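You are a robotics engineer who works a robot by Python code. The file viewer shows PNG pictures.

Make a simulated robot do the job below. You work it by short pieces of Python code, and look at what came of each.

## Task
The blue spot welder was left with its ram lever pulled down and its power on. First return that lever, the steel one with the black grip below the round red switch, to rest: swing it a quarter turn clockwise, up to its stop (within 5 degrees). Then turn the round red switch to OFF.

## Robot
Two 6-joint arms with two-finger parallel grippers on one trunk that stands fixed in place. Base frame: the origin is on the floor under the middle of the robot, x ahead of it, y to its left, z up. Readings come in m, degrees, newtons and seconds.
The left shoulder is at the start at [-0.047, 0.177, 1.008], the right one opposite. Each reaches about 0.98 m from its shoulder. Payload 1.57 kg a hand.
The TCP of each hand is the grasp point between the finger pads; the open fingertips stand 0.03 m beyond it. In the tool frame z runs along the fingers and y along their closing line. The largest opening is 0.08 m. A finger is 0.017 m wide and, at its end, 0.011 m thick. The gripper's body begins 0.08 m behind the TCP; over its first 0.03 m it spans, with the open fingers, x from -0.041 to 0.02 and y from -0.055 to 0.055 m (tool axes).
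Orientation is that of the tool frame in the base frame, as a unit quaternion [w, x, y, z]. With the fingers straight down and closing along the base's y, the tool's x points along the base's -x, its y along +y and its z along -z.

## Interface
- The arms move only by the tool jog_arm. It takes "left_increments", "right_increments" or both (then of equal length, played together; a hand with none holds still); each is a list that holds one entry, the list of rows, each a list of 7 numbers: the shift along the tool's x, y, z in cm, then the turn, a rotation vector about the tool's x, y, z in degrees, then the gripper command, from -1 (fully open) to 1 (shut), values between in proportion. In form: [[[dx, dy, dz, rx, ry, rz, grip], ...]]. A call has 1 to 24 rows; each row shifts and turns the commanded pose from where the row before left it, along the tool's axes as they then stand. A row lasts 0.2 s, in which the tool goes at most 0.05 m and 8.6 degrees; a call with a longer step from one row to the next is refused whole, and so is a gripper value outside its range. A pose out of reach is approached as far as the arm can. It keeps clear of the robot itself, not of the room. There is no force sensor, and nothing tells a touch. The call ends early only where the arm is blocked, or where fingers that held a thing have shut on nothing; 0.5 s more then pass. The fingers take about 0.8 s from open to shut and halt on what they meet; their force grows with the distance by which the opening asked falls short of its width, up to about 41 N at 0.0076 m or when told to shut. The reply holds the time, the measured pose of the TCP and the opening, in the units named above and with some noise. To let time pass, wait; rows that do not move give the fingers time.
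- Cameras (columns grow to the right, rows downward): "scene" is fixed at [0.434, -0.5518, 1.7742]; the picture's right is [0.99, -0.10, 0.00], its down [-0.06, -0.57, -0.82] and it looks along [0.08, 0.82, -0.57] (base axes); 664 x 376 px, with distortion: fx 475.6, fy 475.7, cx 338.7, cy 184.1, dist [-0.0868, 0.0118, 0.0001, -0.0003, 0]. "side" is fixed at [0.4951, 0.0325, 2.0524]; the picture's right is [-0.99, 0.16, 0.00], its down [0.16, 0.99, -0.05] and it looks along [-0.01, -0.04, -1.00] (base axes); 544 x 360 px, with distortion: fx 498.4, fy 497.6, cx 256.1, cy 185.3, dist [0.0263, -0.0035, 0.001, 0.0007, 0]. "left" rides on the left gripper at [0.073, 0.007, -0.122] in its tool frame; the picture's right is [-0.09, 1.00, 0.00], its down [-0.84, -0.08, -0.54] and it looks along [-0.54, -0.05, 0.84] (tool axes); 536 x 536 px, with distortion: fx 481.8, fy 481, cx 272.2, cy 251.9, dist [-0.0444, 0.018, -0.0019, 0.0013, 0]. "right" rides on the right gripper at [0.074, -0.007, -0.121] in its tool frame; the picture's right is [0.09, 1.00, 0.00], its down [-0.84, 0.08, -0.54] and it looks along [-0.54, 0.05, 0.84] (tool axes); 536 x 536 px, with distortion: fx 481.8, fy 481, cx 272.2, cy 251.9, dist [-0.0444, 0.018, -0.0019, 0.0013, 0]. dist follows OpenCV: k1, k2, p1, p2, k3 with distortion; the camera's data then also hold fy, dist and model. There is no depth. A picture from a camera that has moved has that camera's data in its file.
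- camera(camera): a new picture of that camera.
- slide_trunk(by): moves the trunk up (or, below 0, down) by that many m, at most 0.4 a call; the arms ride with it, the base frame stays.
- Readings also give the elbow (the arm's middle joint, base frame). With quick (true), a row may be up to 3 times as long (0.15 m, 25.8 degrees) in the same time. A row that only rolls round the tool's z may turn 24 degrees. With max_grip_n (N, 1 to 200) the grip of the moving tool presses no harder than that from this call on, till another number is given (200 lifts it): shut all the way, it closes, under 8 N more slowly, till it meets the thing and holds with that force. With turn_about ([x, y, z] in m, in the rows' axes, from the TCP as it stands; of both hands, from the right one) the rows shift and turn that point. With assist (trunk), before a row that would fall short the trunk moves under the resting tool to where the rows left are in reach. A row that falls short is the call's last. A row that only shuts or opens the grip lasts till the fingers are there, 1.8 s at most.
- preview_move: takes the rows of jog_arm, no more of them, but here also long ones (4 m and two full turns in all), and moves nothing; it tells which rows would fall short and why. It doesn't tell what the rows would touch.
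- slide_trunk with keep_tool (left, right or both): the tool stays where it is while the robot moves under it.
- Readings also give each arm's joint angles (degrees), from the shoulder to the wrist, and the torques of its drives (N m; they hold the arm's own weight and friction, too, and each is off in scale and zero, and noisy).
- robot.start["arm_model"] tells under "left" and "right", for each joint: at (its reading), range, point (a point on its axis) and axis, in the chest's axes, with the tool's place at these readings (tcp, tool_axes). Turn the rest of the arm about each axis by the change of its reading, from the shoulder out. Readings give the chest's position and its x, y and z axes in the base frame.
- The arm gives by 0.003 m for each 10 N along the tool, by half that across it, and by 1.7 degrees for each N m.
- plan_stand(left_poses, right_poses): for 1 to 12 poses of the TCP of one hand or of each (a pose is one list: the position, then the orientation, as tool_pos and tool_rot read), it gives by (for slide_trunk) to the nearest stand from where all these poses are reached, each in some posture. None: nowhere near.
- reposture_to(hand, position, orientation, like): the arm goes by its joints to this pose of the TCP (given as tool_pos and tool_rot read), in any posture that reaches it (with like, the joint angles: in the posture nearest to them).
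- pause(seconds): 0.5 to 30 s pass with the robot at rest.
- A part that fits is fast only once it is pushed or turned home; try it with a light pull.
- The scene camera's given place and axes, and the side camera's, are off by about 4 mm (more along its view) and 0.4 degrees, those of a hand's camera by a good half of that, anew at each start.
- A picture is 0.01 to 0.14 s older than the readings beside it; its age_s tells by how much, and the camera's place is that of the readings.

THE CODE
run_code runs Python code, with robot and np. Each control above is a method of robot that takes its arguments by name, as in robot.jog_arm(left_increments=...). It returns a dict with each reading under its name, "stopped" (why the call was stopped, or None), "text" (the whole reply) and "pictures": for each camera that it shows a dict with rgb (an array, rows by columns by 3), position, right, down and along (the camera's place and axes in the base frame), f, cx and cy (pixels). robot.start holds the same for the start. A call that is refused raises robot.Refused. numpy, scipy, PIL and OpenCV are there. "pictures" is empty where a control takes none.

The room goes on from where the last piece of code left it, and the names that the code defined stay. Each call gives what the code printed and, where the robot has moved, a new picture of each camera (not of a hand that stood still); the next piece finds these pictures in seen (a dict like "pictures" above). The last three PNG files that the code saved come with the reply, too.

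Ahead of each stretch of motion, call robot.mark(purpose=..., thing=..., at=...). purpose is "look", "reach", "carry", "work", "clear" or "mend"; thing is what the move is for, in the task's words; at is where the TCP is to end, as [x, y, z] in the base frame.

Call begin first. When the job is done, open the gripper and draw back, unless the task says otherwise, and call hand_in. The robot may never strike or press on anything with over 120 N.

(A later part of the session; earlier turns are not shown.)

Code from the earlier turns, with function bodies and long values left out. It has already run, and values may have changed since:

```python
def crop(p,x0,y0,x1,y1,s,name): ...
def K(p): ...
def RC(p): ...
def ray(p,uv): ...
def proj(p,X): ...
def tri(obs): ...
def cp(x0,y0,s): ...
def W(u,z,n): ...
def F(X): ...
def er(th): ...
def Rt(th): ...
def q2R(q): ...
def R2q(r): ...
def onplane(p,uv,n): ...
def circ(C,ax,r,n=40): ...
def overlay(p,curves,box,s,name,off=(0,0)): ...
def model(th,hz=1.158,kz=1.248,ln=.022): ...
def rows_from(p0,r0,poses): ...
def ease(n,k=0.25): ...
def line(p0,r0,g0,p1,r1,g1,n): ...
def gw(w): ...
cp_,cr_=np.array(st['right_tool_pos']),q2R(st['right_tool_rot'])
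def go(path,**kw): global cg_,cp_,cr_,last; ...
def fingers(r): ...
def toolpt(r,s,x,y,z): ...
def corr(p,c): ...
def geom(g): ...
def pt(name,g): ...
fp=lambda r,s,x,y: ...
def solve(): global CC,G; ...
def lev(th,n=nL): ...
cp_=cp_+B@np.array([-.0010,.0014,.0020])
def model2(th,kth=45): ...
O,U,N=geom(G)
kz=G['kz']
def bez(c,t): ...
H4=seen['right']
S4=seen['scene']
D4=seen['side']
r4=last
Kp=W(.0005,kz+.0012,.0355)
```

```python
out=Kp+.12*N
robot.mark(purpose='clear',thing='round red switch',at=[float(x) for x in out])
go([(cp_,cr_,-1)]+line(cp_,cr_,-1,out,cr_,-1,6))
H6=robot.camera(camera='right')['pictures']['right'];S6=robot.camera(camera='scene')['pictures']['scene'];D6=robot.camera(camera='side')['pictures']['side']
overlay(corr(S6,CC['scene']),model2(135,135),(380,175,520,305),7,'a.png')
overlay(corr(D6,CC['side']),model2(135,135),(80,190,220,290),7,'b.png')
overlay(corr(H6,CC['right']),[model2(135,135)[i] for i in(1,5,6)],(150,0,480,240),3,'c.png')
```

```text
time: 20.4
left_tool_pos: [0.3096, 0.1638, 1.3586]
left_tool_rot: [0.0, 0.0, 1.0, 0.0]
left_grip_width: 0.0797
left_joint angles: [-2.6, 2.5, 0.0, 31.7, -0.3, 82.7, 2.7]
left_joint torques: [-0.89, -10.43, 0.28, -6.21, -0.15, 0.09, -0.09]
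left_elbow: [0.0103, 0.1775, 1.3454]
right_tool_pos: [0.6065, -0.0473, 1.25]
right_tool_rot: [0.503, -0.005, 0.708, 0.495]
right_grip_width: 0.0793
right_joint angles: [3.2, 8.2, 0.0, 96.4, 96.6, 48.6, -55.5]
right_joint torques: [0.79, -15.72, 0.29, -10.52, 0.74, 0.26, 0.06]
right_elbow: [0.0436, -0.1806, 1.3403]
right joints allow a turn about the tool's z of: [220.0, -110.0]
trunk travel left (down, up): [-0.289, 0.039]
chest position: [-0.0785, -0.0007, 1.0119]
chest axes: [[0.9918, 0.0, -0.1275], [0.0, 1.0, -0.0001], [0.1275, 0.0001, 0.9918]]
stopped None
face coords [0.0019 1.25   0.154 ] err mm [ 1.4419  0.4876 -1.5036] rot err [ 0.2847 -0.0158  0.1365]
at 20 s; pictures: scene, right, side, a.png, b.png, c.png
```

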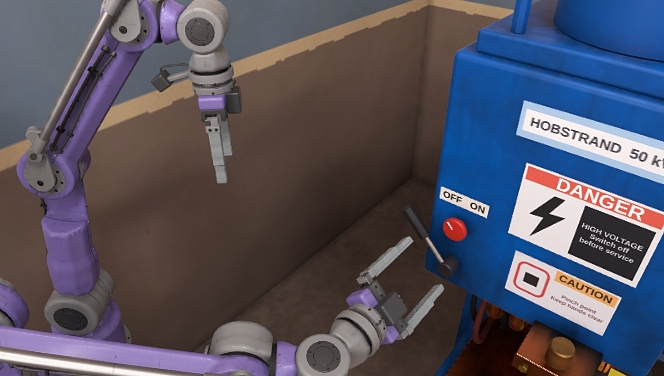

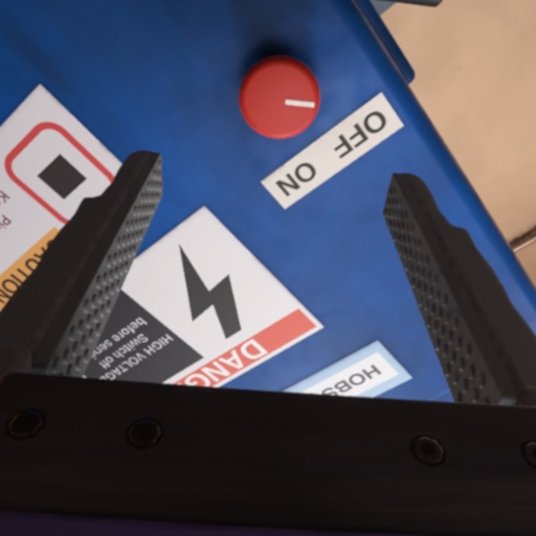

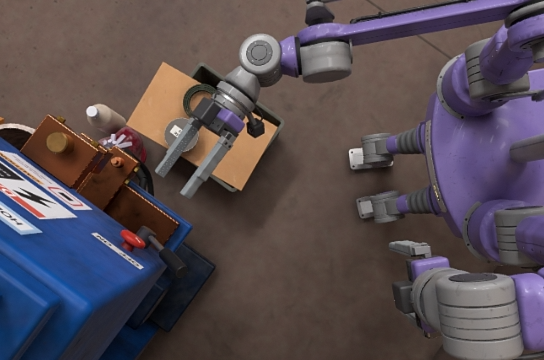

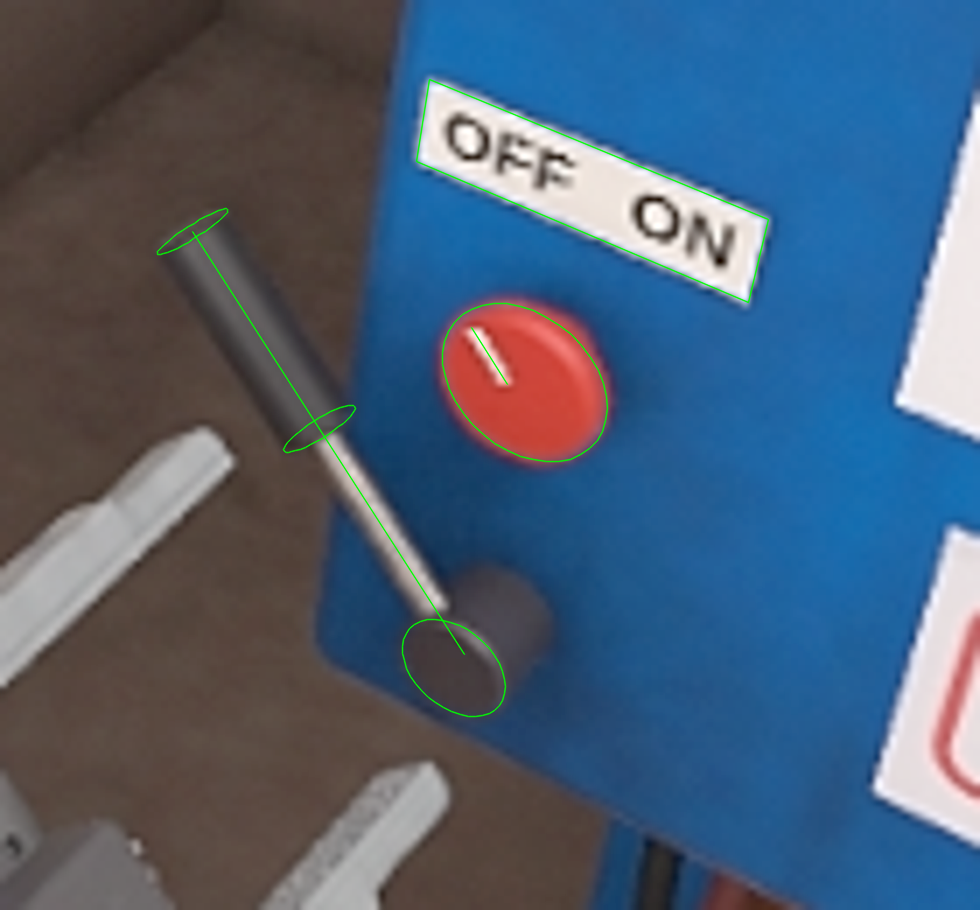

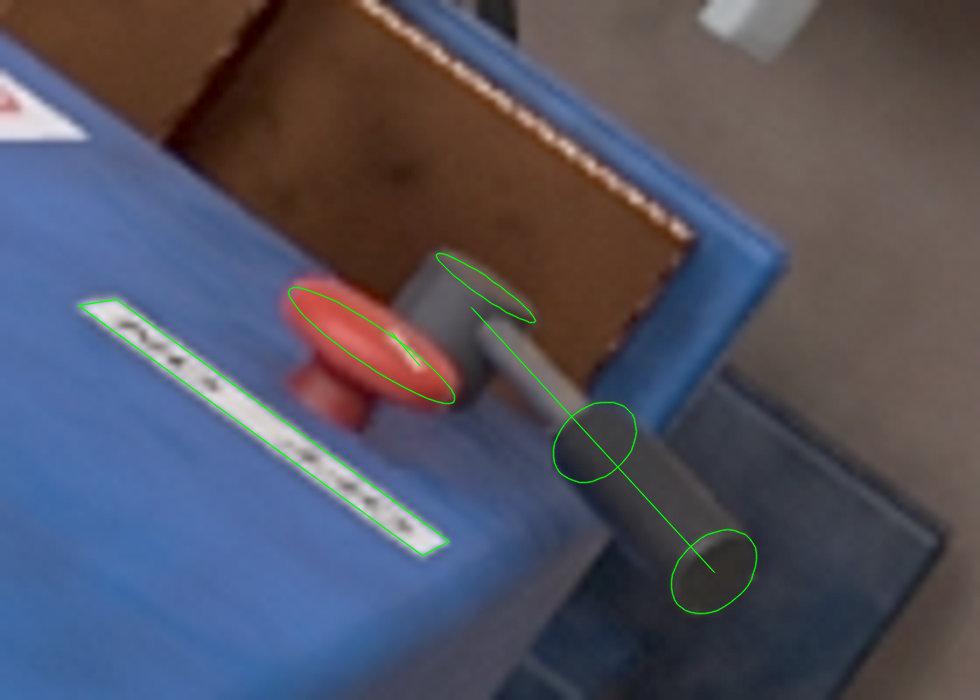

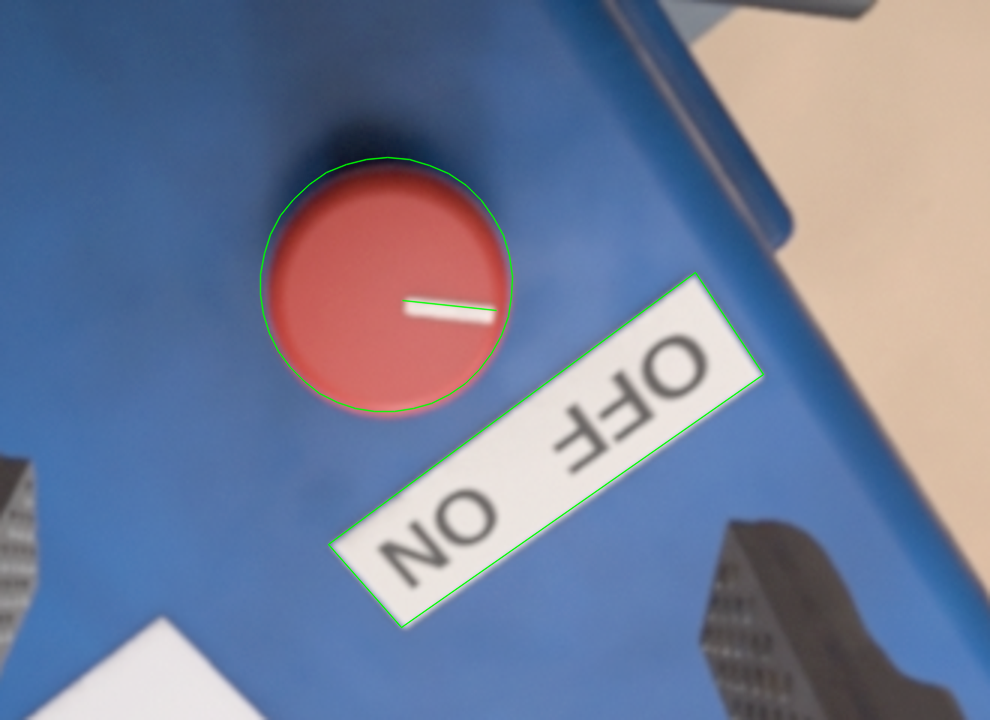

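Request:
hand_in()

```text
Handed in.
```

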